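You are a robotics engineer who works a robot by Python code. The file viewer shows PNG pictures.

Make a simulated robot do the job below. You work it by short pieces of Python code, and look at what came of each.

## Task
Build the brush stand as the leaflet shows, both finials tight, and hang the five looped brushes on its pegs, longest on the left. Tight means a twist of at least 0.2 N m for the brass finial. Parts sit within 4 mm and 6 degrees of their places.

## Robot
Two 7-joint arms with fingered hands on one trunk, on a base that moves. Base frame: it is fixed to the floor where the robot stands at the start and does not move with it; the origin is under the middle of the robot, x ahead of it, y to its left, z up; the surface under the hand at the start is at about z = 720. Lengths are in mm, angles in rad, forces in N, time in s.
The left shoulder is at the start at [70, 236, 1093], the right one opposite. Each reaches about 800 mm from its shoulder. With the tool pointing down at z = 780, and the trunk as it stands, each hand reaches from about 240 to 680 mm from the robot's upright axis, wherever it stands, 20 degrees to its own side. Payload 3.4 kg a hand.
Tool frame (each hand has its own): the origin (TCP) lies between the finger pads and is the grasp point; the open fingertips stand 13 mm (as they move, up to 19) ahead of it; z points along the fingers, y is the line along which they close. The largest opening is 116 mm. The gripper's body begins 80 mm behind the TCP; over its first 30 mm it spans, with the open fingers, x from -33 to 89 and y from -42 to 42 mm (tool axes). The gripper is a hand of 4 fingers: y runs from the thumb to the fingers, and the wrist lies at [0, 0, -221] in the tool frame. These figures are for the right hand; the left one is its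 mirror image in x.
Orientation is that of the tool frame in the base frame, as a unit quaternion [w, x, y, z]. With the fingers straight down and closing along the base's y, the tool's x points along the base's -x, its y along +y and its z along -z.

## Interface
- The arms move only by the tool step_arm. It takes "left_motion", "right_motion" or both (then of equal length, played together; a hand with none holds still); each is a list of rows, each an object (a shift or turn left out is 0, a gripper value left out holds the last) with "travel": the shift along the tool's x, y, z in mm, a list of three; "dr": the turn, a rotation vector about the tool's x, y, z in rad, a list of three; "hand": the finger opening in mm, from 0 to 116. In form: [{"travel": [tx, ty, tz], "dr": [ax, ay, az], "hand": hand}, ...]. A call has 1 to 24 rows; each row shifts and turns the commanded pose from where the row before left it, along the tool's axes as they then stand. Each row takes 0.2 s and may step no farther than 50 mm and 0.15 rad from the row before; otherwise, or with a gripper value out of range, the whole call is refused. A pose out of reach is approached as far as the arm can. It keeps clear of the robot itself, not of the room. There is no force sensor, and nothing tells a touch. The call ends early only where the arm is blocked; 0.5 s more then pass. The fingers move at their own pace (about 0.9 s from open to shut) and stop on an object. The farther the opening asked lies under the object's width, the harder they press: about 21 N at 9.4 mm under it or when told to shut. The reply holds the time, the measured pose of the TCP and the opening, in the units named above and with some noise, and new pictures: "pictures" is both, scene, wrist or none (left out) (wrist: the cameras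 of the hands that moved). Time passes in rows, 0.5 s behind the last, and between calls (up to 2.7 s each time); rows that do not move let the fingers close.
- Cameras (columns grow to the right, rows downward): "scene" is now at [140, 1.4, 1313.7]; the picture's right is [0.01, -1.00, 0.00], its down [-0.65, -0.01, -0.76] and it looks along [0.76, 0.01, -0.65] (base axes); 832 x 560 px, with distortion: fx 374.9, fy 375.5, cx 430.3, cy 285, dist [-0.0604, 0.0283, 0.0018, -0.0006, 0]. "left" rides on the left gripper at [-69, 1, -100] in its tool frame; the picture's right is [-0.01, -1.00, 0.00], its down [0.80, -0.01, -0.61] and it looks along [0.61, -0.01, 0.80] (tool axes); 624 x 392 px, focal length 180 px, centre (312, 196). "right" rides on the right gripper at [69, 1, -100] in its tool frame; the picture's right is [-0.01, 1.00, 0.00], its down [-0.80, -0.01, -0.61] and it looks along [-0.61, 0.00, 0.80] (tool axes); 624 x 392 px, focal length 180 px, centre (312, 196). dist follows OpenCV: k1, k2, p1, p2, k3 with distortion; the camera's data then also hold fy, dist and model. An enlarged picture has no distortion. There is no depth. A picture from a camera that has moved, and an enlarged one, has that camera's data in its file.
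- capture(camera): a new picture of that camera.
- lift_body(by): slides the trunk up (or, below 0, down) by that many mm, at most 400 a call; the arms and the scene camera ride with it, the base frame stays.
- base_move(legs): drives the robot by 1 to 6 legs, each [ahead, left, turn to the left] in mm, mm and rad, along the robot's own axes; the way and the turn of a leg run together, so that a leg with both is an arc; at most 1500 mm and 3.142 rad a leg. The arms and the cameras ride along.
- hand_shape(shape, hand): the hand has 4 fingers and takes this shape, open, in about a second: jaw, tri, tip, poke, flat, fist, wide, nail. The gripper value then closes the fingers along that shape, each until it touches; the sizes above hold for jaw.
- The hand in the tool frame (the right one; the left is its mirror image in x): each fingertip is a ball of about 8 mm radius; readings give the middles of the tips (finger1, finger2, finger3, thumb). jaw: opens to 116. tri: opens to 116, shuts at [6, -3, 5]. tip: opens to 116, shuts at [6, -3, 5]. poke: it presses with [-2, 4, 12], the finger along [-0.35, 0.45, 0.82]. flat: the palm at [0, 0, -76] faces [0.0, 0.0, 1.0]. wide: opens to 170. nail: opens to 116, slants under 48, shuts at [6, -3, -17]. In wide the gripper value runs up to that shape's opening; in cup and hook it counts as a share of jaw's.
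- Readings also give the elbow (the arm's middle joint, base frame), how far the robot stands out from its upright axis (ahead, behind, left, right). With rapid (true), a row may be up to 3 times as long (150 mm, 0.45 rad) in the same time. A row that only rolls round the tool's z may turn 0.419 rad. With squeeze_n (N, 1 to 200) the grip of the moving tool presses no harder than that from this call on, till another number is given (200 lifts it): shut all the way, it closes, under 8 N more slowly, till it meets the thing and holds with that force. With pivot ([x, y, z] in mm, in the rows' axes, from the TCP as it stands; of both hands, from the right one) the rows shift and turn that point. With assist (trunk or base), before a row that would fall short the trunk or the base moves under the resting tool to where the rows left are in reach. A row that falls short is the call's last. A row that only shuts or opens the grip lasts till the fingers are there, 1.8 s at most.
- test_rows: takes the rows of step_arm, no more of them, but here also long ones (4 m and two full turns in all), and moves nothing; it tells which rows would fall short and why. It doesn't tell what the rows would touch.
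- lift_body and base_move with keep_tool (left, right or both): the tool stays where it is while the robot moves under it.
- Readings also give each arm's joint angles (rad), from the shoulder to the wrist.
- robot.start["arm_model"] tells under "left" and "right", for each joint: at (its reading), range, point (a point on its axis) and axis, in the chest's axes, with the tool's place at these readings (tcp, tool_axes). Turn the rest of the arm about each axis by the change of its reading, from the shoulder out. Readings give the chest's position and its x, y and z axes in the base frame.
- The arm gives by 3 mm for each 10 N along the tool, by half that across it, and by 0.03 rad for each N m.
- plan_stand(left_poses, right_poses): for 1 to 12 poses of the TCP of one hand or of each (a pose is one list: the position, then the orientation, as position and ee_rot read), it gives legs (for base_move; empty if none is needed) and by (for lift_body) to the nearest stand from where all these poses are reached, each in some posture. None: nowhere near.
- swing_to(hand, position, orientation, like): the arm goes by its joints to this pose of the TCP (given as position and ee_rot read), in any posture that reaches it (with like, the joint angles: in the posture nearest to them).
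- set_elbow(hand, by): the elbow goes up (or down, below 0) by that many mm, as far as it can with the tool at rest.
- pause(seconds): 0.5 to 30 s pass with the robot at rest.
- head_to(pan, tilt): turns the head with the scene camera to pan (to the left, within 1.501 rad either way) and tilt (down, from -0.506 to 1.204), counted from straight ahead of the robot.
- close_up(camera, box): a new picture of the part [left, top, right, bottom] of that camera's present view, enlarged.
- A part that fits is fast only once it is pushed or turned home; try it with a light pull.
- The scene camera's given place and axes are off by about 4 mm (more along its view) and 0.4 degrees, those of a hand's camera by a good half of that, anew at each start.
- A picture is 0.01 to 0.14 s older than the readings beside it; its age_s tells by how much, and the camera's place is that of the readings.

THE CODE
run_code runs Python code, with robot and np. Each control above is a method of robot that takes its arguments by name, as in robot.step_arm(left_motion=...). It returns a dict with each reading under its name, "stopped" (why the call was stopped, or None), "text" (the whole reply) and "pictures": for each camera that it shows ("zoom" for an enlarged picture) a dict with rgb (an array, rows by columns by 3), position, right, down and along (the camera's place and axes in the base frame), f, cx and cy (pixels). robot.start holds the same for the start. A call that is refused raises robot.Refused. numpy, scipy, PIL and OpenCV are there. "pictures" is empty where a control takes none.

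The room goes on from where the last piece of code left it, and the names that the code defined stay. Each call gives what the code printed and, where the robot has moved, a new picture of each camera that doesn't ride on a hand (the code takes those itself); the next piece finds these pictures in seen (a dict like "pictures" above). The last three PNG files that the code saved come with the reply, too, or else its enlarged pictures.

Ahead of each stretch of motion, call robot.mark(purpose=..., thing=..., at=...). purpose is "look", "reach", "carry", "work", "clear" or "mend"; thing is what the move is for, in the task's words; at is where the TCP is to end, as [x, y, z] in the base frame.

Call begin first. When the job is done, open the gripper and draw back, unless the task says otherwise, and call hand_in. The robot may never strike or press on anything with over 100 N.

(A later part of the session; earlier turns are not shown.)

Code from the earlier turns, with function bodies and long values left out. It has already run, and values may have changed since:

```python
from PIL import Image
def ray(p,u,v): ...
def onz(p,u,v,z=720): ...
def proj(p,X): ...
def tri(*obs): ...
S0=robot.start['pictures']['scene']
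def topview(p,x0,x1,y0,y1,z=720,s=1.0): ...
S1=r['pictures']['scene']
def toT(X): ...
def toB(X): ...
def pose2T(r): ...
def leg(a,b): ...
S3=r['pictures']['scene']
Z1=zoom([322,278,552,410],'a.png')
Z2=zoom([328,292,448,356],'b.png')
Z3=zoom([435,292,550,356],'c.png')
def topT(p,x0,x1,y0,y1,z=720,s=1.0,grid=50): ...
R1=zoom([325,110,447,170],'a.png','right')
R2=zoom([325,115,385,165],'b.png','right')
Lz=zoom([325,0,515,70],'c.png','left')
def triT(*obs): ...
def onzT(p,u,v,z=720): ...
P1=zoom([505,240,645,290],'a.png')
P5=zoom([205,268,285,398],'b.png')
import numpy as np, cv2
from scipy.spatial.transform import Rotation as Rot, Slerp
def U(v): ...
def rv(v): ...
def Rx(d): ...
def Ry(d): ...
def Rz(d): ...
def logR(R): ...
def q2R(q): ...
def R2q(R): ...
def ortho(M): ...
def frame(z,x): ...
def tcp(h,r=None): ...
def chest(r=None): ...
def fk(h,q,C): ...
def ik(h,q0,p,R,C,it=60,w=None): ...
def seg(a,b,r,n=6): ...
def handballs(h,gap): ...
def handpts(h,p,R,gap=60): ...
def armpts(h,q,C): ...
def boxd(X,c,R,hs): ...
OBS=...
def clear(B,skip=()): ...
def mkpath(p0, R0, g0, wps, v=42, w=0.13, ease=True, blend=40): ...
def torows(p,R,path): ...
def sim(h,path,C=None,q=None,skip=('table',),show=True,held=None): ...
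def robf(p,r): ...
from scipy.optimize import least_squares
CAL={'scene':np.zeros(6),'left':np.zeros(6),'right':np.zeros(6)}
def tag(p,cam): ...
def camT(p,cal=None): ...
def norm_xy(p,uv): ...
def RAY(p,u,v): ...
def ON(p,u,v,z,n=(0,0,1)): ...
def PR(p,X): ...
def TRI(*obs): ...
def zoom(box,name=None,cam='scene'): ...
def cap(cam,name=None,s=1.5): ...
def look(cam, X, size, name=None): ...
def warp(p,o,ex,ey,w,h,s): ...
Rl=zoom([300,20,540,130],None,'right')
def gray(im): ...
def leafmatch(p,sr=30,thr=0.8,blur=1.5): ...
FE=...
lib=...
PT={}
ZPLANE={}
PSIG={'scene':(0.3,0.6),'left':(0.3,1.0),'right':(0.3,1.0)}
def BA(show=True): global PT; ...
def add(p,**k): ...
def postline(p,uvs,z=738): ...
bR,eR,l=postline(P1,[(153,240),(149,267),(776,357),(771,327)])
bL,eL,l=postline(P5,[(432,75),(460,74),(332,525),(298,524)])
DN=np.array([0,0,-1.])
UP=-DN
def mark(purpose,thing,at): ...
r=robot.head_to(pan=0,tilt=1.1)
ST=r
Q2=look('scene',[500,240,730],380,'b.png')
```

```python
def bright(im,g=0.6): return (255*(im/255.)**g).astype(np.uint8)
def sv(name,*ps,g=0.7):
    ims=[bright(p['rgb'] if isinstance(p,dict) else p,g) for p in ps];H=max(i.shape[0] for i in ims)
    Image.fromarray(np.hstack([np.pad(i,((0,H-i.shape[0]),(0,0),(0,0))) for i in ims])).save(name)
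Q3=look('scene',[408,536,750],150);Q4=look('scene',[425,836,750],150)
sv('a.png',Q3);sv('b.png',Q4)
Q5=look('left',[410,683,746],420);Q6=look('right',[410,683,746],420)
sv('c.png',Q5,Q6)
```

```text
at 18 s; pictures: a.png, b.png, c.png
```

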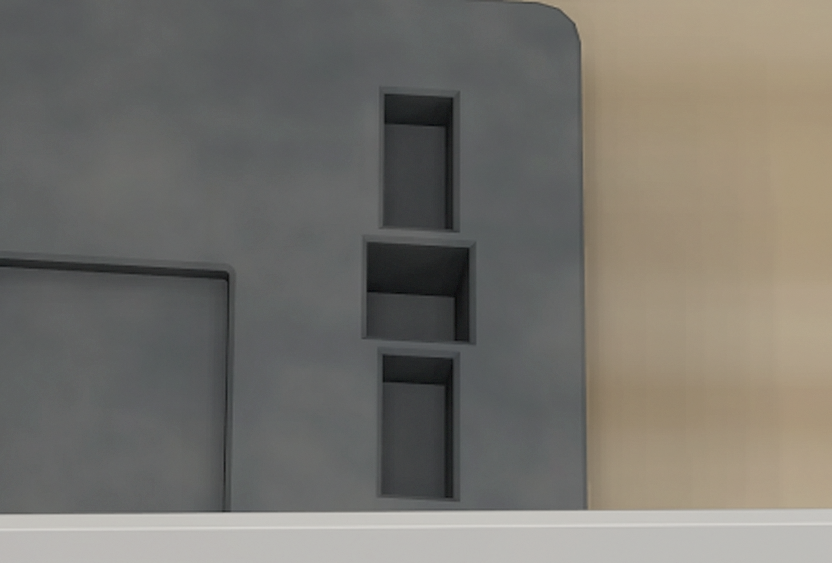

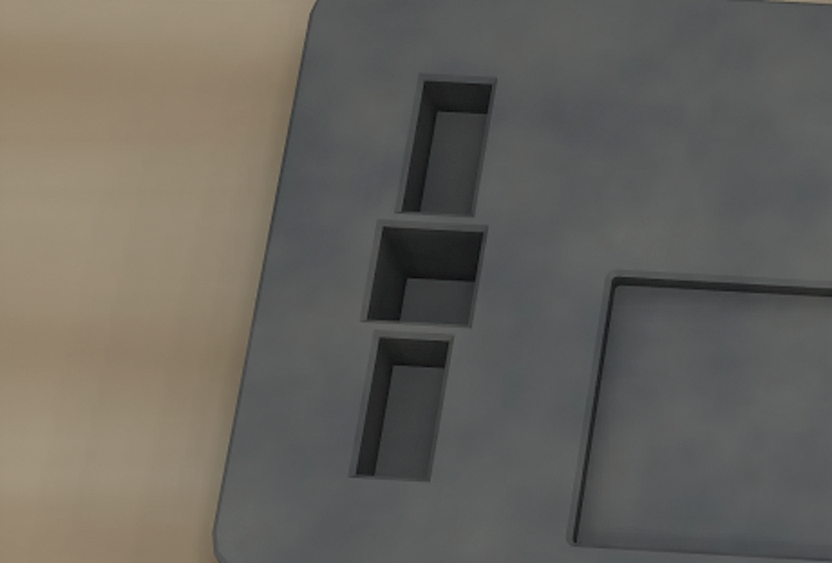

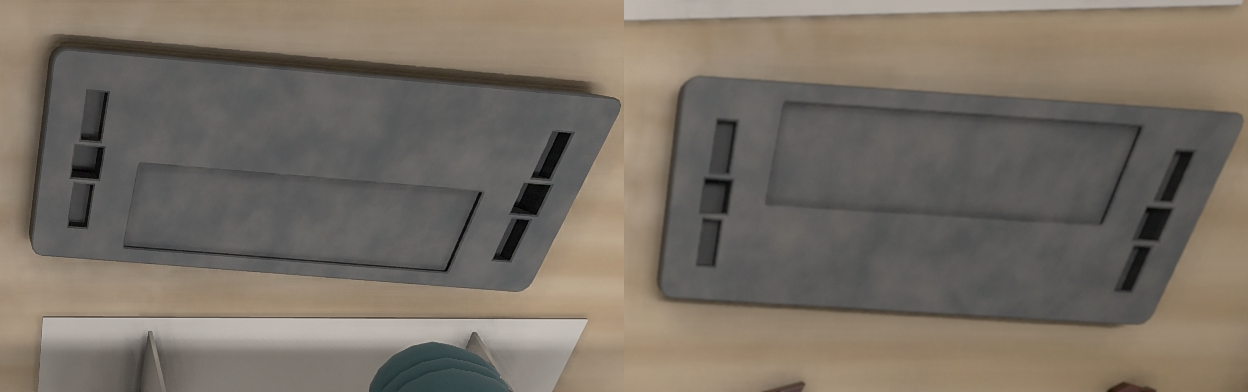

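```python
Q7=look('left',[425,836,750],170);Q8=look('left',[408,536,750],190);sv('a.png',Q7,Q8)
Q9=look('right',[408,536,750],170);Q10=look('right',[425,836,750],170);sv('b.png',Q9,Q10)
Q11=look('scene',[300,1100,730],480);sv('c.png',Q11)
```

```text
at 18 s; pictures: a.png, b.png, c.png
```

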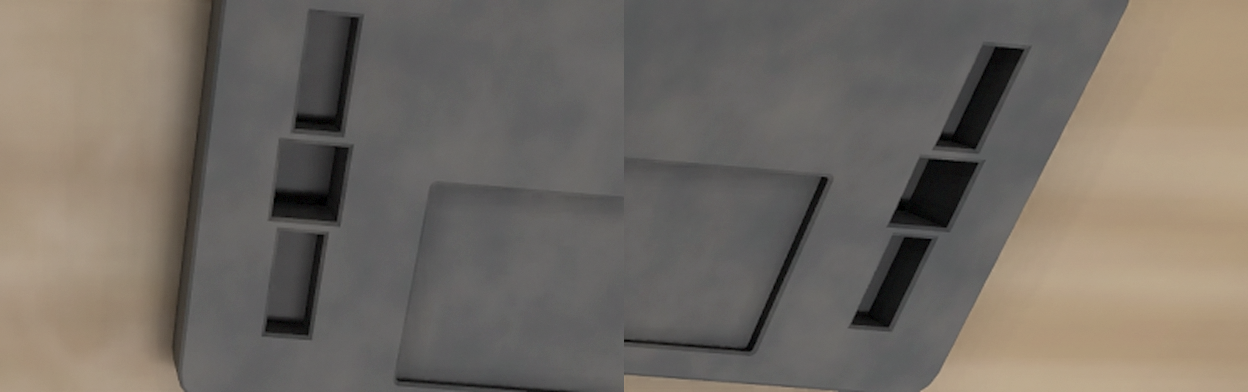

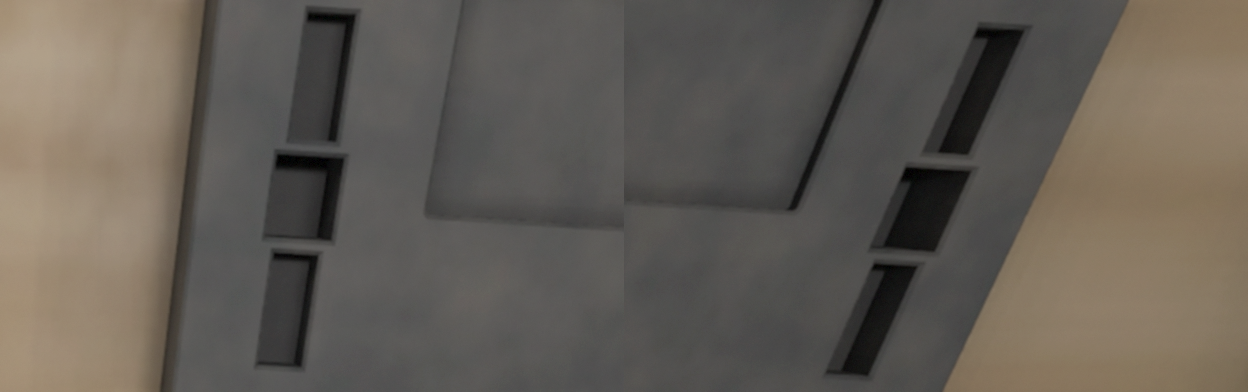

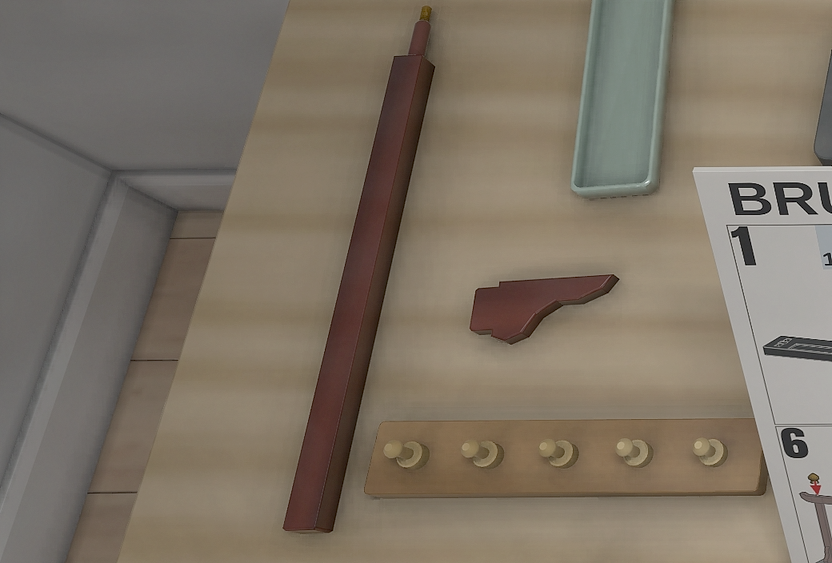

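```python
FE=[f for f in FE if f[1][:2]=='lf']
def hole(p,n,order,pts,du=0):
    for o,(u,v) in zip(order.split(),pts): FE.append((p,n+o,u-du,v))
o='bl br fr fl'
hole(Q3,'Rb',o,[(379,87),(461,91),(460,232),(379,228)]);hole(Q3,'Rp',o,[(362,235),(476,240),(476,344),(362,339)]);hole(Q3,'Rf',o,[(378,347),(461,351),(460,501),(377,497)])
hole(Q4,'Lb',o,[(418,73),(498,76),(475,216),(395,212)]);hole(Q4,'Lp',o,[(377,219),(489,224),(472,327),(360,322)]);hole(Q4,'Lf',o,[(374,331),(455,334),(431,481),(349,477)])
hole(Q7,'Lb',o,[(309,10),(364,14),(345,136),(291,132)]);hole(Q7,'Lp',o,[(279,138),(354,143),(340,226),(268,221)]);hole(Q7,'Lf',o,[(277,227),(329,231),(312,339),(261,336)])
hole(Q8,'Rb',o,[(984,43),(1031,46),(978,152),(932,149)],624);hole(Q8,'Rp',o,[(921,155),(985,159),(949,231),(886,227)],624);hole(Q8,'Rf',o,[(892,233),(938,236),(891,331),(848,328)],624)
o='fr fl bl br'
hole(Q9,'Rf',o,[(305,6),(361,9),(340,143),(286,140)]);hole(Q9,'Rp',o,[(274,149),(349,153),(334,243),(262,239)]);hole(Q9,'Rb',o,[(271,248),(323,251),(304,369),(254,366)])
hole(Q10,'Lf',o,[(977,22),(1033,25),(972,156),(921,153)],624);hole(Q10,'Lp',o,[(906,162),(978,166),(937,253),(869,249)],624);hole(Q10,'Lb',o,[(874,258),(925,261),(870,377),(823,374)],624)
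hole(R2,'Rf',o,[(211,112),(245,114),(237,181),(203,179)]);hole(R2,'Rb',o,[(193,232),(225,234),(217,293),(185,291)])
add(Lz,Rffr=(519,90),Rffl=(499,89),Rfbl=(526,33),Rfbr=(547,34),Lffl=(69,46),Lffr=(93,48))
add(P1,pR1=(153,240),pR2=(149,267),pR3=(776,357),pR4=(771,327),pR5=(143,291),pR6=(759,379),pRt=(66,256))
add(Q2,pR1=(121,214),pR2=(116,247),pR3=(749,348),pR4=(745,314),pR5=(110,264),pR6=(728,364),pRt=(33,227))
add(P5,pL1=(432,75),pL2=(460,74),pL3=(332,525),pL4=(298,524),pL5=(473,88),pL6=(347,534),pLt=(467,31))
add(Q11,pL1=(394,56),pL2=(423,55),pL3=(316,529),pL4=(283,529),pL5=(435,66),pL6=(332,531),pLt=(427,7))
for k in 'RL':
    for i in '1234': ZPLANE['p'+k+i]=18
    for i in '56': ZPLANE['p'+k+i]=0
    ZPLANE['p'+k+'t']=9
Q12=zoom([300,320,570,440]);o=leafmatch(Q12,blur=1.0);print(len(o));FE+=o
Q13=look('left',[207,643,852],560);o=leafmatch(Q13,blur=2.2,sr=40);print(len(o));FE+=o
FE=[f for f in FE if f[1][:2]!='lf' or int(f[1][2:])%2==0]
s=BA()
def holes():
    H={n:np.mean([PT[n+o] for o in('bl','br','fr','fl')],0) for n in('Rf','Rp','Rb','Lf','Lp','Lb')};print(H,np.linalg.norm(H['Lp']-H['Rp']));return H
H=holes();print({k:v for k,v in PT.items() if k[0]=='p'})
```

```text
61
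1
scene [ 0.7 -1.9 -1.4 -8.8 -3.4  3.8] +- [1.4 1.5 1.4 1.4 1.5 1.1]
left [-0.9  2.4  3.2 -2.6  1.   1. ] +- [1.2 1.3 1.6 1.9 1.8 1.8]
right [ 2.2  0.1 -0.2  2.3 -0.2  5.9] +- [1.2 1.3 1.3 1.8 1.9 1.6]
table z 719.6 +- 2.1 rms 1.13 bad [('lf26', 'left', np.float64(10.6)), ('lf26', 'left', np.float64(10.5)), ('lf12', 'scene', np.float64(7.0)), ('lf16', 'scene', np.float64(6.4))]
{'Rf': array([381.4, 537.6, 749.7]), 'Rp': array([407.4, 535.8, 749.5]), 'Rb': array([433.3, 534. , 749.5]), 'Lf': array([400.9, 837. , 749.8]), 'Lp': array([426.8, 835.3, 749.8]), 'Lb': array([452.8, 833.5, 749.8])} 300.11708553940485
{'pL1': array([ 443.9, 1149. ,  737.5]), 'pL2': array([ 444.5, 1131. ,  737.5]), 'pL3': array([ 156.4, 1121.4,  737.5]), 'pL4': array([ 156.6, 1139.5,  737.6]), 'pL5': array([ 445.4, 1131.2,  719.6]), 'pL6': array([ 157.4, 1122.4,  719.6]), 'pLt': array([ 484.1, 1141.4,  728.6]), 'pR1': array([533.3, 373.6, 737.6]), 'pR2': array([515.8, 378.4, 737.6]), 'pR3': array([461. ,  94.9, 737.6]), 'pR4': array([478.6,  91.8, 737.6]), 'pR5': array([516. , 376.9, 719.6]), 'pR6': array([461.4,  94.7, 719.6]), 'pRt': array([531.3, 414.1, 728.5])}
at 18 s; pictures: 065_zoom.png, 067_zoom.png
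```

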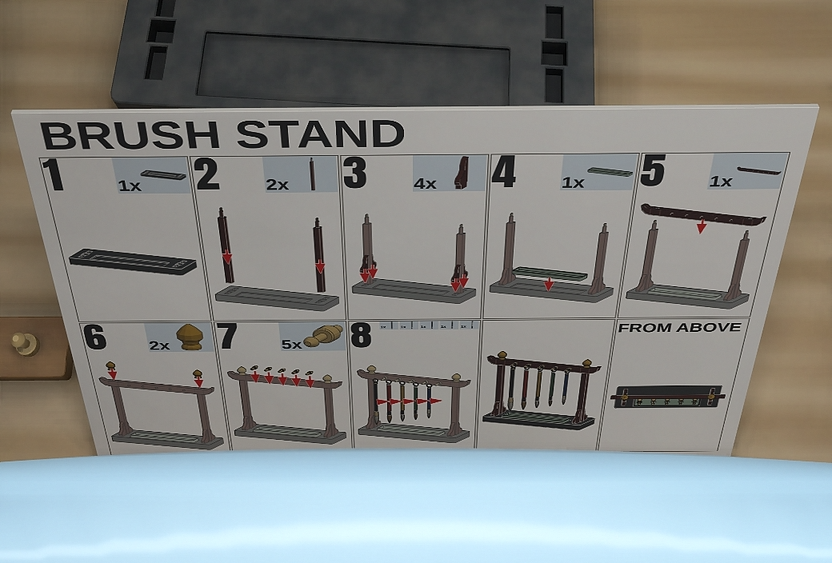

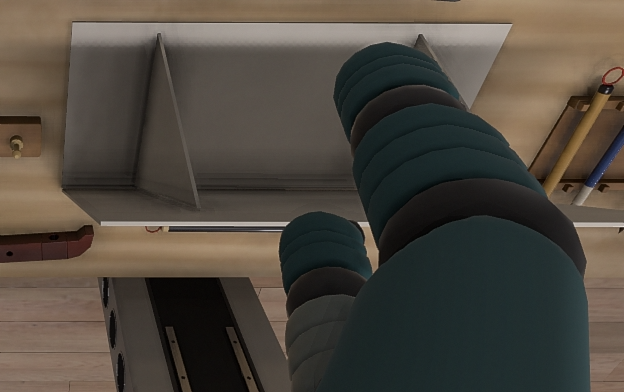

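```python
FE=[f for f in FE if f[0] is not Q13 and not(f[1]=='lf26')]
lib=r'''
CMD={};GAP={'left':116.,'right':116.}
def sync(h):
    CMD[h]=tcp(h)
def report(hs=('left','right')):
    for h in hs:
        p,R=tcp(h);print(h,'at',p,'off cmd',p-CMD[h][0],'mrad',1000*logR(R@CMD[h][1].T),'gap',ST[h+'_finger_gap'],'q',np.round(ST[h+'_joint angles'],2).tolist(),'elbow',toT(ST[h+'_elbow']))
def plan(h,wps,**k): return mkpath(*CMD[h],GAP[h],wps,**k)
def stretch(h,path,n):
    if len(path)==n: return path
    K=[(*CMD[h],GAP[h])]+path;out=[]
    for t in np.arange(1,n+1)*len(path)/n:
        i=min(int(t),len(path)-1);f=t-i;a,b=K[i],K[i+1]
        out.append((a[0]+f*(b[0]-a[0]),rv(f*logR(b[1]@a[1].T))@a[1],a[2]+f*(b[2]-a[2])))
    return out
def run(left=None,right=None,quiet=False,**k):
    global ST
    P={h:p for h,p in(('left',left),('right',right)) if p}
    n=max(len(p) for p in P.values());P={h:stretch(h,p,n) for h,p in P.items()}
    nc=int(np.ceil(n/24));cuts=np.linspace(0,n,nc+1).astype(int)
    for a,b in zip(cuts[:-1],cuts[1:]):
        r=robot.step_arm(**{h+'_motion':torows(*CMD[h],p[a:b]) for h,p in P.items()},**k);ST=r
        for h,p in P.items(): CMD[h]=p[b-1][:2];GAP[h]=p[b-1][2]
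        if r['stopped']:
            print('STOPPED',r['stopped'],[l for l in r['text'].split('\n') if ':' not in l[:30]]);report(P);return False
    if not quiet: report(P)
    return True
def grip(h,g,**k):
    return run(**{h:[(*CMD[h],g)]},**k)
def ride(fn,**k):
    global ST
    off={h:(tcp(h)[1].T@(CMD[h][0]-tcp(h)[0]),tcp(h)[1].T@CMD[h][1]) for h in CMD}
    ST=fn(**k)
    if ST['stopped']: print('STOPPED',ST['stopped'])
    for h in CMD: p,R=tcp(h);CMD[h]=(p+R@off[h][0],R@off[h][1])
    print('robot',pose2T(ST),round(float(pose2T(ST)[2]),3),'chest z',ST['chest position'][2])
def shape(h,s):
    global ST
    ST=robot.hand_shape(shape=s,hand=h);GAP[h]=116.;print(ST[h+'_finger_gap'],ST[h+'_fingertips'])
'''
open('lib4.py','w').write(lib);exec(lib)
LP=np.array([v for k,v in PT.items() if k[:2]=='lf']);c=LP.mean(0);n=np.linalg.svd(LP-c)[2][2];print('leaflet plane',c,n*100)
print([ON(Q12,*uv,c@n,n) for uv in[(12,111),(819,104)]], [ON(Q13,*uv,722) for uv in [(160,34),(420,36),(72,22),(513,23)]])
for h in('left','right'): sync(h)
ride(robot.lift_body,by=-145)
def postgrasp(k,d,s):
    top=(PT['p'+k+'1']+PT['p'+k+'2'])/2;bot=(PT['p'+k+'3']+PT['p'+k+'4'])/2;e=top-bot;e[2]=0;e=U(e);g=bot+e*d;g[2]=735;return g,frame(DN,s*e)
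gR,RgR=postgrasp('R',165,1);gL,RgL=postgrasp('L',165,-1)
pr=plan('right',[(gR+UP*150,RgR,55),(gR+UP*60,RgR,50)]);pl=plan('left',[(gL+UP*150,RgL,55),(gL+UP*60,RgL,50)])
sim('right',pr);sim('left',pl)
mark('reach','posts',gR+UP*60)
run(left=pl,right=pr)
print(ST['right_fingertips'],ST['left_fingertips'])
A1=cap('right');A2=cap('left');sv('a.png',A2,A1)
```

```text
leaflet plane [203.3 610.  860.9] [-86.6  -0.3  50. ]
[array([274.7, 853.1, 986. ]), array([276.7, 434.4, 987. ])] [array([305.5, 769.9, 722. ]), array([305.7, 518.4, 722. ]), array([316.4, 855.6, 722. ]), array([319.1, 434.9, 722. ])]
robot [-52.6 649.4  -0. ] -0.002 chest z 1208.5
right 17 rows; ik err 0.0 q [1.0, 0.76, -1.17, 0.92, 1.25, -1.32, 0.32] elbow [ 208.3  246.1 1100.5] {}
left 11 rows; ik err 0.0 q [0.54, 1.47, -1.08, 1.64, 1.43, -1.05, 1.79] elbow [  59.2 1156.3 1170.5] {}
left at [ 321.1 1136.2  793.4] off cmd [-0.3  0.2 -1.6] mrad [-3.9  2.3 -0.9] gap 49.5 q [0.69, 1.49, -1.23, 1.65, 1.45, -1.04, 1.78] elbow [  55.2 1153.7 1173.6]
right at [499.8 253.5 794.9] off cmd [-1.4 -1.9 -0.1] mrad [0.  0.  2.8] gap 51.3 q [1.1, 0.8, -1.38, 0.96, 1.39, -1.26, 0.35] elbow [ 211.3  237.  1112.3]
[[19.3, 32.3, 3.6], [-18.8, 32.4, 4.3], [-19.0, -33.0, 4.4], [18.4, -32.9, 4.3]] [[-19.0, 32.8, 5.5], [19.1, 33.3, 5.3], [18.9, -33.0, 5.1], [-19.5, -32.9, 4.9]]
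at 25 s; pictures: scene, a.png
```

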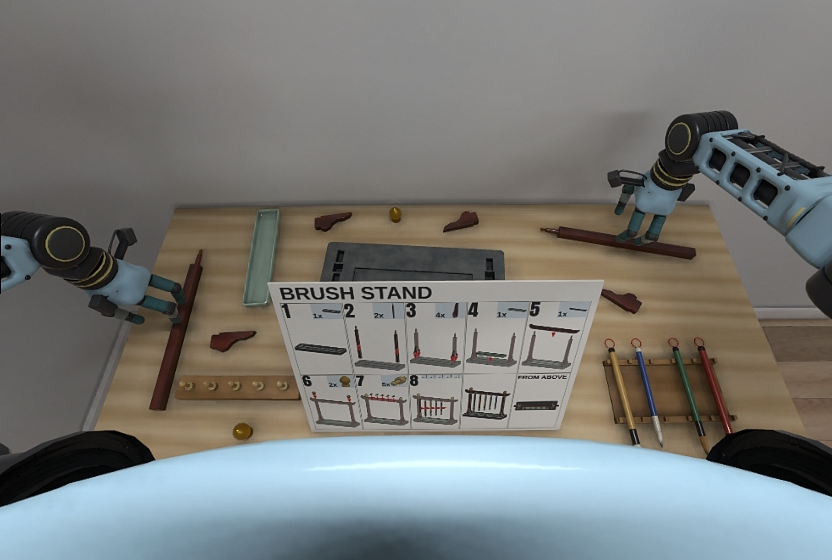

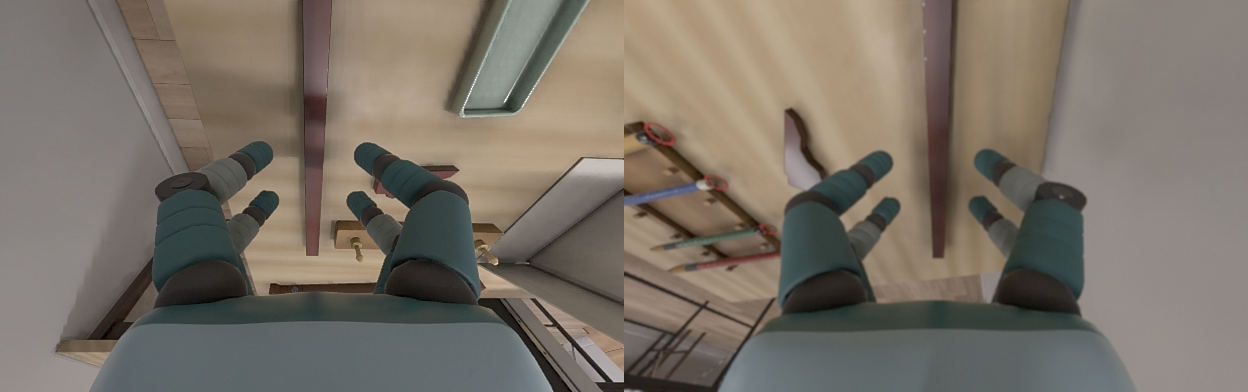

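```python
OBS['leaf']=([200,644,853],Ry(30),[3,211,154]);OBS['base']=([417,685,735],Rz(-3.7),[58,180,15])
def draw(p,polys,col=(0,255,0),closed=True,im=None,g=0.7):
    im=bright(p['rgb'],g).copy() if im is None else im
    for P in polys:
        uv=PR(p,P)
        if len(uv)==1: cv2.circle(im,tuple(int(x*16) for x in uv[0]),3*16,col,1,cv2.LINE_AA,4)
        else: cv2.polylines(im,[(uv*16).astype(np.int32)],closed,col,1,cv2.LINE_AA,4)
    return im
def svi(name,*ims): sv(name,*ims,g=1)
A3=look('left',(PT['pL3']+PT['pL4'])/2+[30,0,0],130);A4=look('right',(PT['pR3']+PT['pR4'])/2+[5,30,0],130)
pts=lambda k:[[PT['p'+k+i]] for i in '1234']
svi('a.png',draw(A3,pts('L')),draw(A4,pts('R')))
A5=look('left',gL,130);A6=look('right',gR,130)
ln=lambda k:[[PT['p'+k+'1']*0.85+PT['p'+k+'4']*0.15,PT['p'+k+'4']],[PT['p'+k+'2']*0.85+PT['p'+k+'3']*0.15,PT['p'+k+'3']]]
svi('b.png',draw(A5,ln('L')),draw(A6,ln('R')))
A7=zoom([590,100,760,270]);sv('c.png',A7)
```

```text
at 25 s; pictures: a.png, b.png, c.png
```

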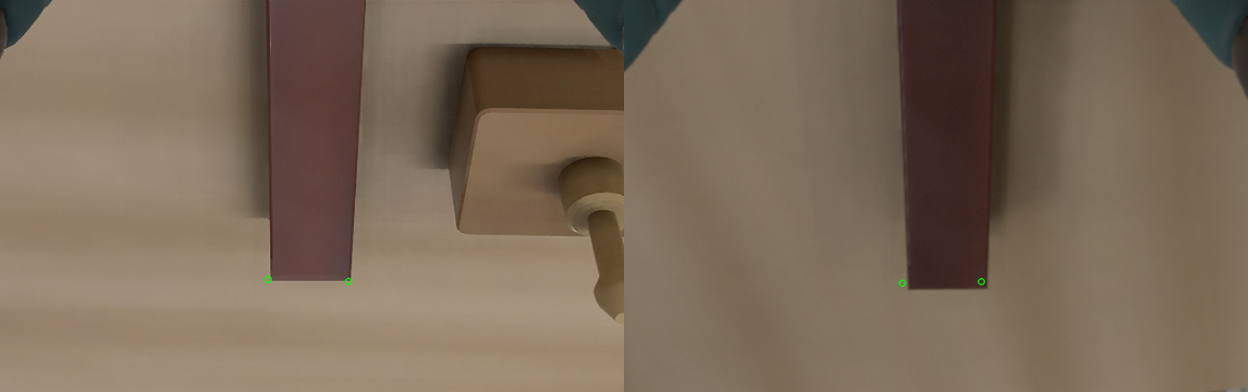

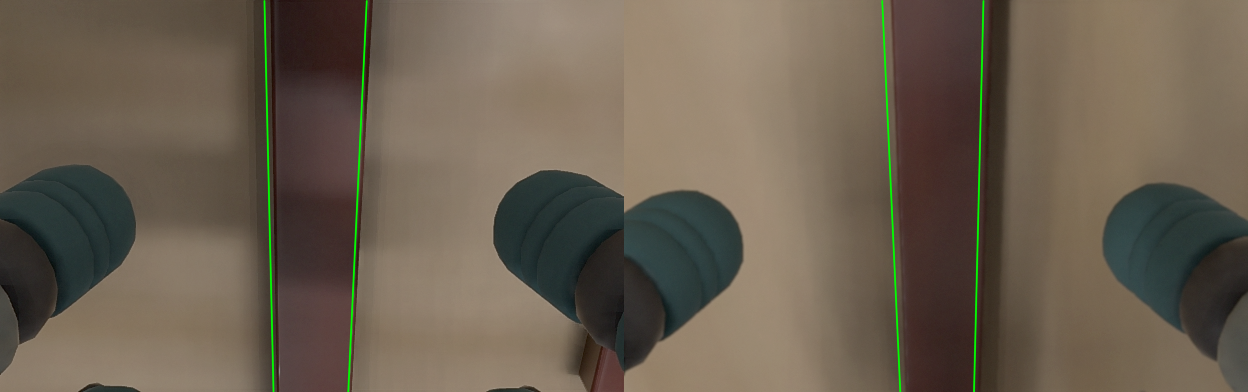

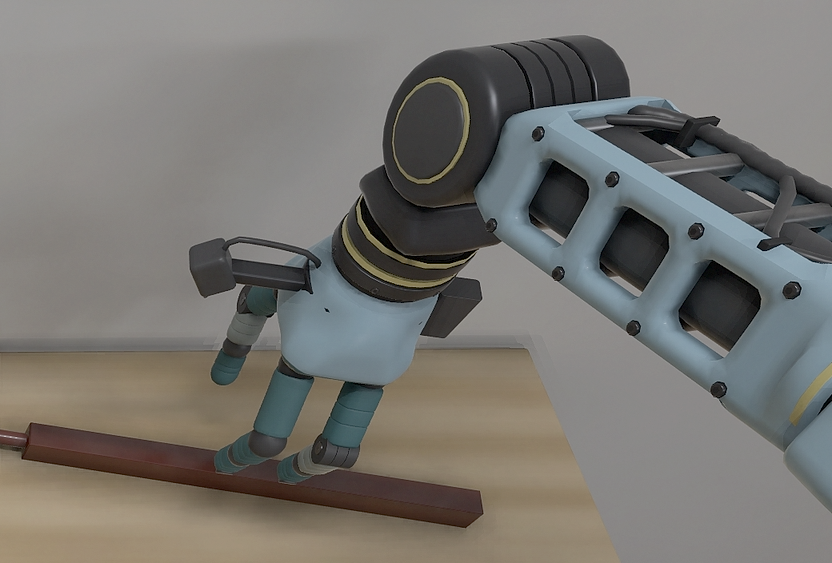

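```python
add(A3,pL4=(271,280),pL3=(351,281));add(A4,pR3=(908-624,289),pR4=(988-624,289))
s=BA();H=holes()
gR,RgR=postgrasp('R',165,1);gL,RgL=postgrasp('L',165,-1)
def corr(h): return tcp(h)[0]-CMD[h][0]
gR[2]=gL[2]=735.5
cr=corr('right')*[1,1,0];cl=corr('left')*[1,1,0]
print(gR,gL)
mark('reach','posts',gR)
run(left=plan('left',[(gL-cl+UP*0.8,RgL,36)],v=25),right=plan('right',[(gR-cr,RgR,36)],v=25))
print(ST['right_fingertips'],ST['left_fingertips'])
run(left=[(*CMD['left'],0)],right=[(*CMD['right'],0)])
print(ST['right_fingertips'],ST['left_fingertips'])
A1=cap('right');A2=cap('left');sv('a.png',A2,A1)
```

```text
scene [ 1.1 -1.6 -1.6 -8.  -3.1  3.8] +- [1.3 1.4 1.3 1.4 1.4 1. ]
left [-0.4  2.3  2.4 -3.6  1.6  1.7] +- [1.1 1.3 1.5 1.8 1.6 1.5]
right [ 1.2 -0.4 -0.5  1.5  0.4  6.8] +- [0.8 1.2 1.2 1.8 1.7 1.4]
table z 720.5 +- 1.5 rms 0.75 bad [('lf12', 'scene', np.float64(7.0)), ('lf16', 'scene', np.float64(6.5)), ('lf2', 'scene', np.float64(6.2)), ('Rfbl', 'left', np.float64(1.8))]
{'Rf': array([381.3, 536.9, 751.1]), 'Rp': array([407.3, 535.1, 751. ]), 'Rb': array([433.2, 533.4, 750.9]), 'Lf': array([400.8, 836.1, 751. ]), 'Lp': array([426.8, 834.4, 751. ]), 'Lb': array([452.7, 832.6, 751. ])} 299.85798344743523
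[501.3 254.6 735.5] [ 321.7 1134.8  735.5]
left at [ 321.6 1133.7  736.8] off cmd [-0.5 -0.8  0.5] mrad [-3.9  2.3 -1.1] gap 34.4 q [0.69, 1.36, -1.34, 1.5, 1.43, -0.92, 1.77] elbow [  77.6 1150.3 1147.1]
right at [501.1 256.3 734.5] off cmd [-1.6 -0.3 -1. ] mrad [0.  0.  2.5] gap 35.0 q [1.02, 0.64, -1.36, 0.69, 1.39, -1.14, 0.23] elbow [ 221.9  273.5 1087.6]
[[18.2, 26.2, 5.0], [-19.2, 26.0, 5.2], [-19.7, -25.7, 4.8], [19.9, -26.3, 4.9]] [[-18.9, 25.5, 4.9], [19.3, 25.0, 5.6], [19.3, -24.5, 5.8], [-19.2, -26.2, 5.0]]
left at [ 321.6 1135.4  735.1] off cmd [-0.4  0.8 -1.2] mrad [-3.9  2.3 -1.1] gap 14.5 q [0.69, 1.36, -1.34, 1.5, 1.43, -0.92, 1.77] elbow [  78.3 1146.7 1144.8]
right at [501.2 256.1 734.2] off cmd [-1.6 -0.4 -1.3] mrad [0.  0.  2.5] gap 13.8 q [1.02, 0.64, -1.37, 0.69, 1.39, -1.14, 0.23] elbow [ 221.9  273.5 1087.6]
[[19.5, 15.6, 4.9], [-18.9, 14.3, 4.0], [-19.2, -13.4, 4.0], [19.1, -13.2, 4.3]] [[-19.2, 13.0, 4.7], [18.6, 12.9, 5.0], [18.5, -14.4, 3.7], [-19.2, -14.1, 4.0]]
at 29 s; pictures: scene, a.png
```

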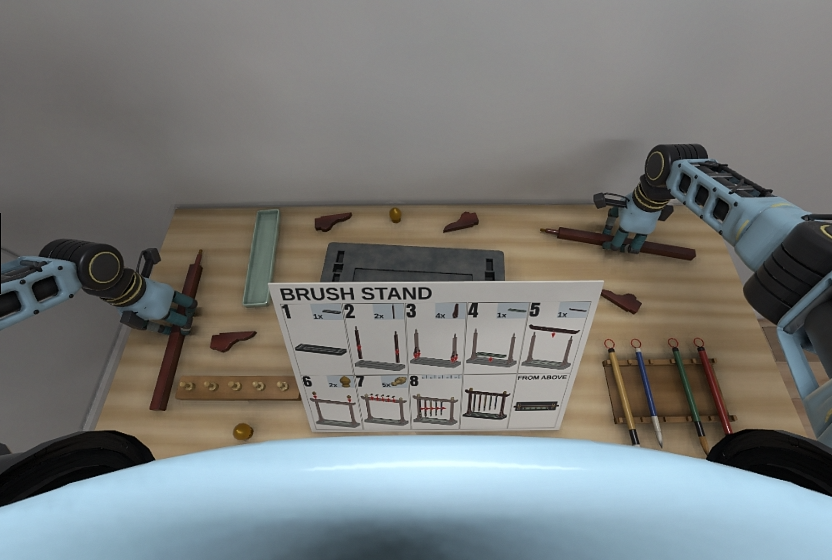

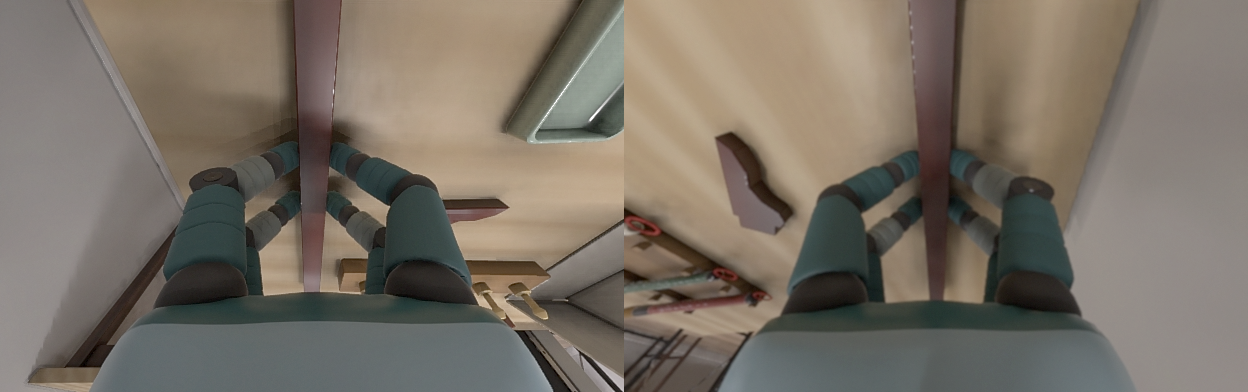

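```python
def handballs(h,gap):
    s=1 if h=='right' else -1;B=[]
    for x in(-19,19):
        for y in(-1,1):
            k=[x,y*(36+0.3*gap),-40];B+=seg([x,y*28,-85],k,12.5,3)+seg(k,[x,y*(gap/2+8),5],9,4)
    for x in(-12,12):
        for y in(-20,20): B+=seg([x,y,-98],[x,y,-112],23,2)
    B+=[np.r_[73*s,y,-106,16] for y in(-6,6)]+[np.r_[-40*s,0,-120,15]]+seg([0,0,-135],[0,0,-180],36,3)+[np.r_[0,0,-221,50]]
    return np.array(B)
def inT(h,X): p,R=tcp(h);return (np.array(X)-p)@R
def outT(h,x): p,R=tcp(h);return np.array(x)@R.T+p
POST={}
for h,k in(('right','R'),('left','L')):
    bot=(PT['p'+k+'3']+PT['p'+k+'4'])/2-UP*9;top=(PT['p'+k+'1']+PT['p'+k+'2'])/2-UP*9;POST[h]=(inT(h,bot),inT(h,top));print(h,POST[h])
BY=U((H['Lp']-H['Rp'])*[1,1,0]);BX=np.cross(BY,UP);print(BX*100,BY*100)
RiR=frame(BY,UP);RiL=frame(-BY,-UP)
tR=H['Rp']+UP*12-RiR@POST['right'][0]
def slerp(A,B,t): return rv(t*logR(B@A.T))@A
g0=CMD['right'][0];pr=plan('right',[(g0+UP*90,None),(tR+UP*35-BY*70,slerp(RgR,RiR,0.85)),(tR+UP*25,RiR),(tR,RiR)],v=40,w=0.12)
Rw=slerp(RgL,RiL,0.68);pw=np.array([400,930,925.]);g0=CMD['left'][0]
pl=plan('left',[(g0+UP*90,None),(pw,Rw)],v=40,w=0.12)
sim('right',pr,held=seg([-165,0,5],[166,0,5],11,12));sim('left',pl,held=seg([165,0,5],[-166,0,5],11,12))
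def campix(h,p,R,X):
    s=1 if h=='right' else -1;x=(np.array(X)-p)@R-[69*s,1,-100];z=x@[-0.607*s,0,0.795]
    return np.array([312+179.5*s*x[1]/z,196+179.5*(x@[-0.795*s,0,-0.607])/z,np.linalg.norm(x)])
print(campix('left',pw,Rw,H['Rp']),camT(cap('scene'))[0])
```

```text
right (array([-166.4,    0. ,    4.7]), array([121.5,   0.8,   4.7]))
left (array([164.9,  -0.8,   6. ]), array([-122.8,   -0.4,    5.3]))
[99.8 -6.5  0. ] [ 6.5 99.8 -0. ]
right 17 rows; ik err 0.1 q [0.5, 0.87, -0.92, 1.41, 2.73, -1.12, -0.38] elbow [ 125.7  218.4 1045.3] {'held-table': (21, 0), 'held-base': (3, 16)}
left 16 rows; ik err 0.1 q [0.81, 1.4, -1.3, 1.59, 2.78, -0.97, 0.04] elbow [  77.1 1149.4 1162.3] {'held-table': (21, 0)}
[349.2 106.4 537.8] [  67.5  649.  1398.8]
at 29 s; pictures: none, as the robot has not moved
```

```python
Rw=slerp(RgL,RiL,0.6);pw=np.array([405,930,915.]);print(campix('left',pw,Rw,H['Rp']))
pl=plan('left',[(g0+UP*90,None),(pw,Rw)],v=40,w=0.12)
mark('carry','posts',tR)
run(left=pl,right=pr)
def postbox(h,a=0,b=40):
    bot,top=POST[h];e=U(top-bot);y=U(np.array([0,1,0])-e*e[1]);z=np.cross(e,y)
    c=[y*9+z*9,y*9-z*9,-y*9-z*9,-y*9+z*9]
    return [outT(h,[bot+e*a+x for x in c])]+[outT(h,[bot+e*a+x,bot+e*b+x]) for x in c]
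def holepoly(n): return [np.array([PT[n+o] for o in('bl','br','fr','fl')])]
A1=look('scene',H['Rp']+UP*10,110);A2=look('left',H['Rp']+UP*10,130)
svi('a.png',draw(A1,postbox('right')+holepoly('Rp')));svi('b.png',draw(A2,postbox('right')+holepoly('Rp')),bright(A2['rgb']));sv('c.png',cap('left'),cap('right'))
```

```text
[371.6  93.8 527.4]
left at [404.1 930.6 916.7] off cmd [-0.9  0.6  1.7] mrad [-3.1  3.6 -2.2] gap 14.5 q [0.76, 1.44, -1.22, 1.7, 2.6, -0.83, 0.3] elbow [  71.6 1151.8 1167.6]
right at [405.  530.5 930.1] off cmd [-2.   0.   0.7] mrad [ 0.4  1.4 -1.1] gap 13.9 q [0.34, 0.79, -0.66, 1.44, 2.53, -1.17, -0.26] elbow [ 107.6  232.8 1020.3]
at 32 s; pictures: scene, a.png, b.png, c.png
```

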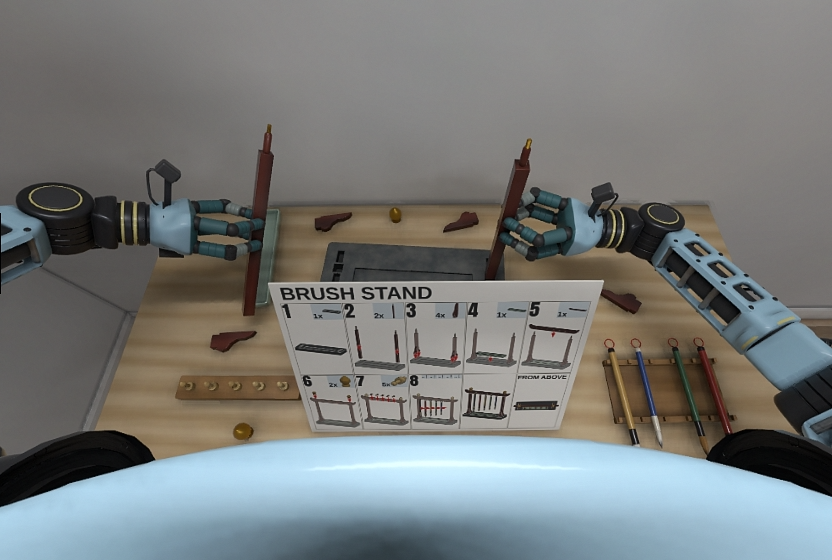

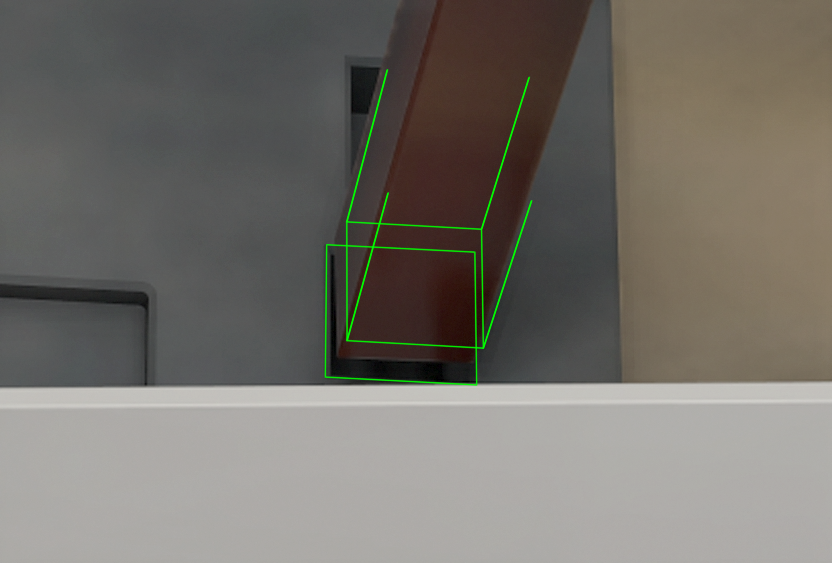

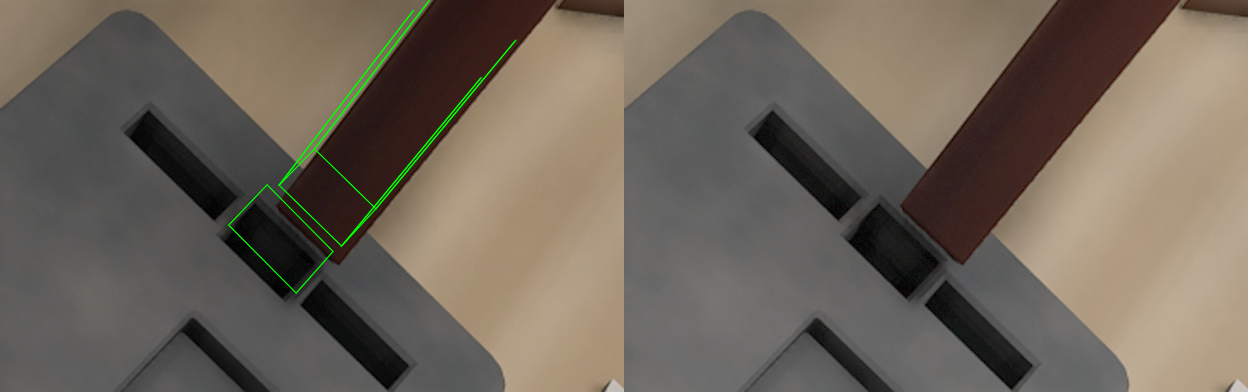

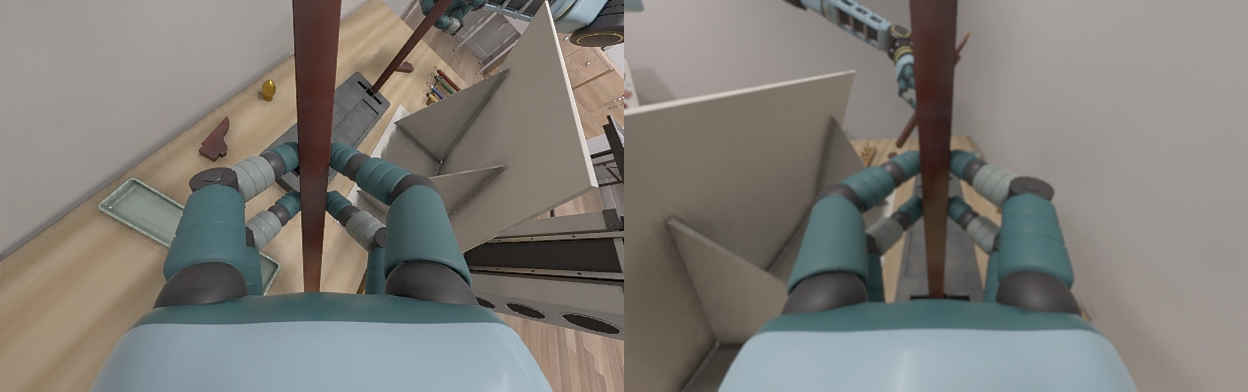

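```python
add(A2,Rbbr=(149,103),Rbbl=(122,129),Rbfl=(217,221),Rbfr=(242,195),Rpbr=(255,196),Rpbl=(218,235),Rpfl=(285,302),Rpfr=(323,262),Rfbr=(323,273),Rfbl=(297,302),Rffr=(417,365))
add(A1,Rbbl=(344,56),Rpbl=(327,246),Rpfl=(326,379))
FE=[f for f in FE if f[1] not in('lf12','lf16','lf2')]
s=BA();H=holes()
fl,e=TRI((A1,337,357),(A2,339,263));print(fl,e)
bl=ON(A2,277,207,fl[2]);fr=ON(A1,474,363,fl[2]);print(bl,fr,np.linalg.norm(bl-fl),np.linalg.norm(fr-fl))
foot=fl+BX*9-BY*9;print('foot',foot,foot-H['Rp'],inT('right',foot))
A3=look('scene',outT('right',[140,0,5]),110)
svi('a.png',draw(A3,postbox('right',288,250)+[[outT('right',[163,0.9,4.7])]]))
svi('b.png',draw(A2,holepoly('Rp')+holepoly('Rb')+holepoly('Rf')),draw(A1,holepoly('Rp')+holepoly('Rb')))
```

```text
scene [ 0.3 -1.1 -0.3 -7.9 -1.9  4.5] +- [1.2 1.3 1.  1.3 1.3 1. ]
left [ 0.1  1.4  3.3 -2.6  1.1  1.8] +- [0.9 1.  1.3 1.8 1.5 1.5]
right [ 1.3 -0.8  0.3  1.4 -0.6  6.9] +- [0.8 1.  1.  1.8 1.6 1.4]
table z 719.4 +- 1.1 rms 0.44 bad [('Rfbl', 'left', np.float64(1.9)), ('Rfbl', 'right', np.float64(1.8)), ('Rfbr', 'right', np.float64(1.6)), ('Rffr', 'left', np.float64(1.3))]
{'Rf': array([381.8, 536.7, 749.1]), 'Rp': array([407.8, 534.8, 749. ]), 'Rb': array([433.8, 533.1, 749.1]), 'Lf': array([401.5, 836. , 749.2]), 'Lp': array([427.5, 834.2, 749.2]), 'Lb': array([453.4, 832.4, 749.2])} 300.03780660244576
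[394.9 545.9 761.9] [0.4 0.4]
[412.5 545.5 761.9] [393.6 528.  761.9] 17.592925715320714 17.96580803451898
foot [403.3 536.4 761.9] [-4.4  1.5 12.9] [-168.2   -1.8    5.7]
at 32 s; pictures: a.png, b.png
```

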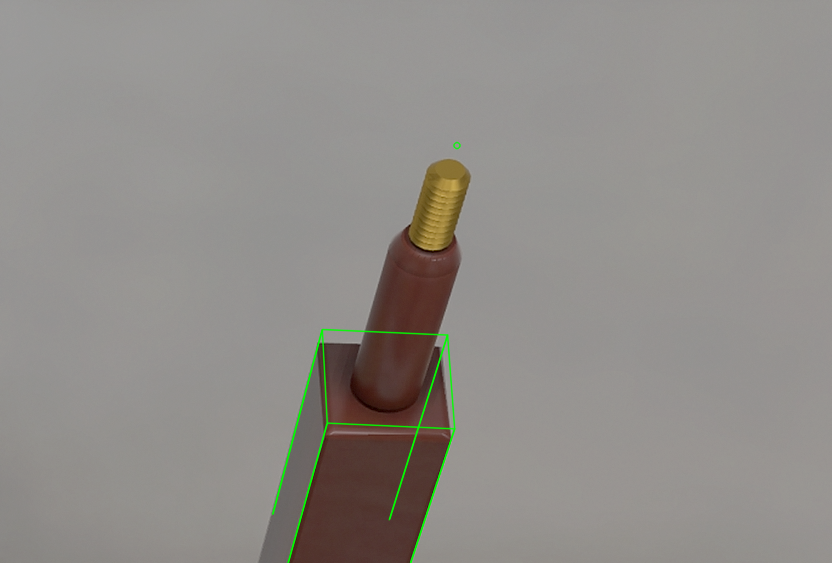

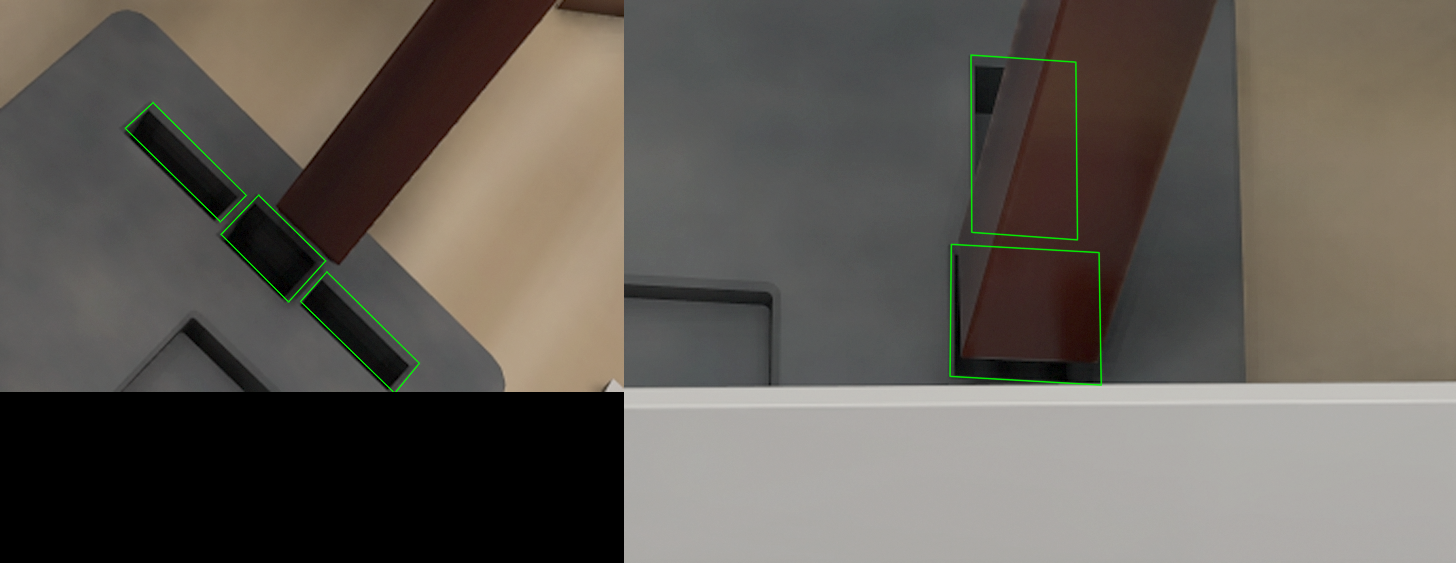

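```python
top=np.mean([ON(A3,*uv,foot[2]+288) for uv in[(327,433),(454,437),(319,343),(446,347)]],0);print(top,top-foot,inT('right',top))
POST['right']=(inT('right',foot),inT('right',top))
def align(a,b):
    a=U(a);b=U(b);c=np.cross(a,b);n=np.linalg.norm(c)
    return np.eye(3) if n<1e-9 else rv(c/n*np.arctan2(n,a@b))
def servo(h,pt,target,dR=np.eye(3)):
    # commanded pose that brings the point pt (now) to target, turning by dR
    p,R=tcp(h);pn=np.array(target)+dR@(p-np.array(pt));return CMD[h][0]+pn-p,dR@CMD[h][1]
mark('carry','right post',tR-UP*10)
t=servo('right',foot,H['Rp']+UP*2.5,align(top-foot,UP))
run(right=plan('right',[t],v=8))
A1=look('scene',H['Rp']+UP*5,80);A2=look('left',H['Rp']+UP*5,100)
svi('a.png',draw(A1,postbox('right')));svi('b.png',draw(A2,postbox('right')),bright(A2['rgb']));print(outT('right',POST['right'][0])-H['Rp'])
```

```text
[ 405.7  534.9 1049.9] [  2.4  -1.5 288. ] [119.8   0.3   4.5]
right at [407.5 529.4 918.9] off cmd [-2.5 -0.5 -0.1] mrad [-3.2 -1.2  0.3] gap 13.5 q [0.35, 0.77, -0.66, 1.39, 2.52, -1.19, -0.29] elbow [ 109.8  236.3 1018.8]
[-0.1 -1.1  1.7]
at 34 s; pictures: scene, a.png, b.png
```

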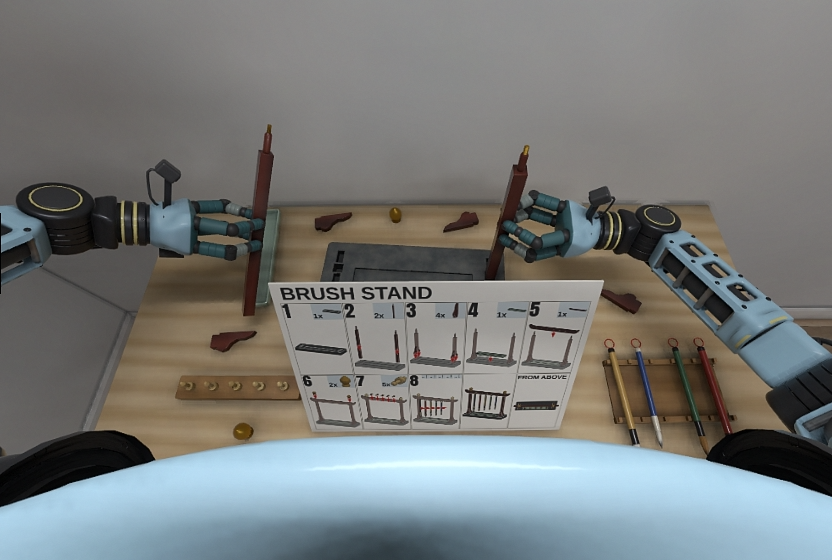

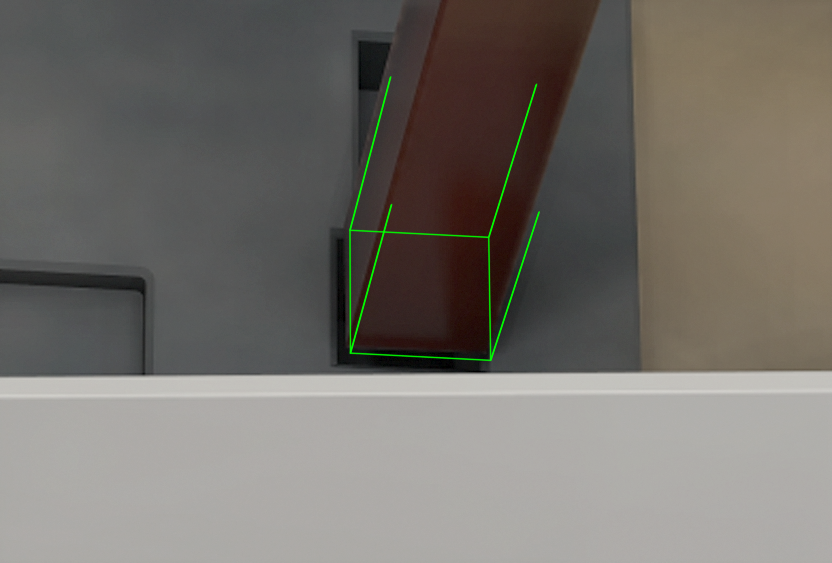

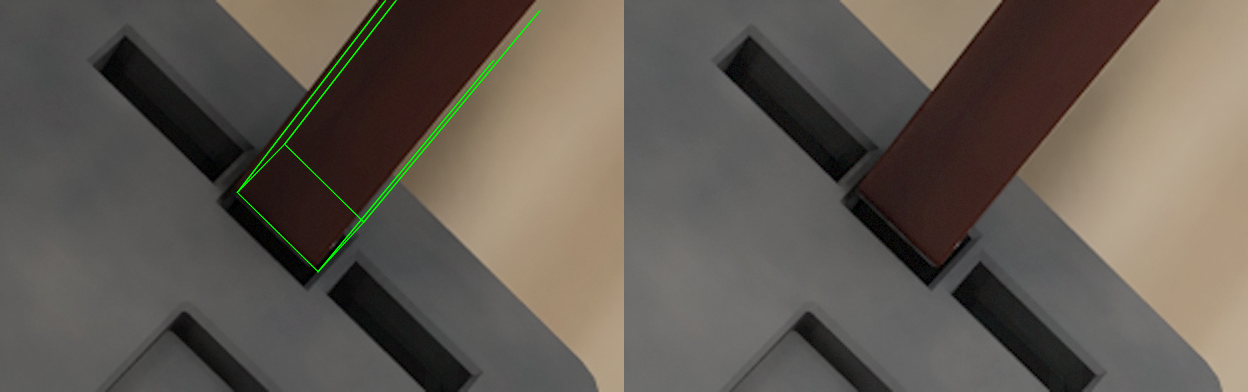

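```python
print('socket floor',ON(Q3,410,294,(H['Rp']+BX*9.3)@BX,BX),'slot floor',ON(Q3,415,124,(H['Rb']+BX*13)@BX,BX))
def rel(h,d,dR=np.eye(3),g=None): return (CMD[h][0]+np.array(d,float),dR@CMD[h][1],GAP[h] if g is None else g)
mark('work','right post',tR-UP*36)
run(right=[rel('right',[-0.7,1.3,0]),rel('right',[-0.7,1.3,-3]),rel('right',[-0.7,1.3,-6]),rel('right',[-0.7,1.3,-10])])
A2=look('left',H['Rp']+UP*5,100);A1=look('scene',H['Rp']+UP*5,80)
svi('b.png',draw(A2,postbox('right')),draw(A1,postbox('right')));print(outT('right',POST['right'][0])-H['Rp'])
```

```text
socket floor [417.  533.2 724.3] slot floor [446.7 531.7 735.3]
right at [406.8 530.  909.2] off cmd [-2.4 -1.1  0.2] mrad [-1.5 -0.2 -4.2] gap 13.5 q [0.34, 0.75, -0.67, 1.36, 2.51, -1.2, -0.31] elbow [ 111.   240.5 1015.6]
[-0.9 -0.1 -8. ]
at 35 s; pictures: scene, b.png
```

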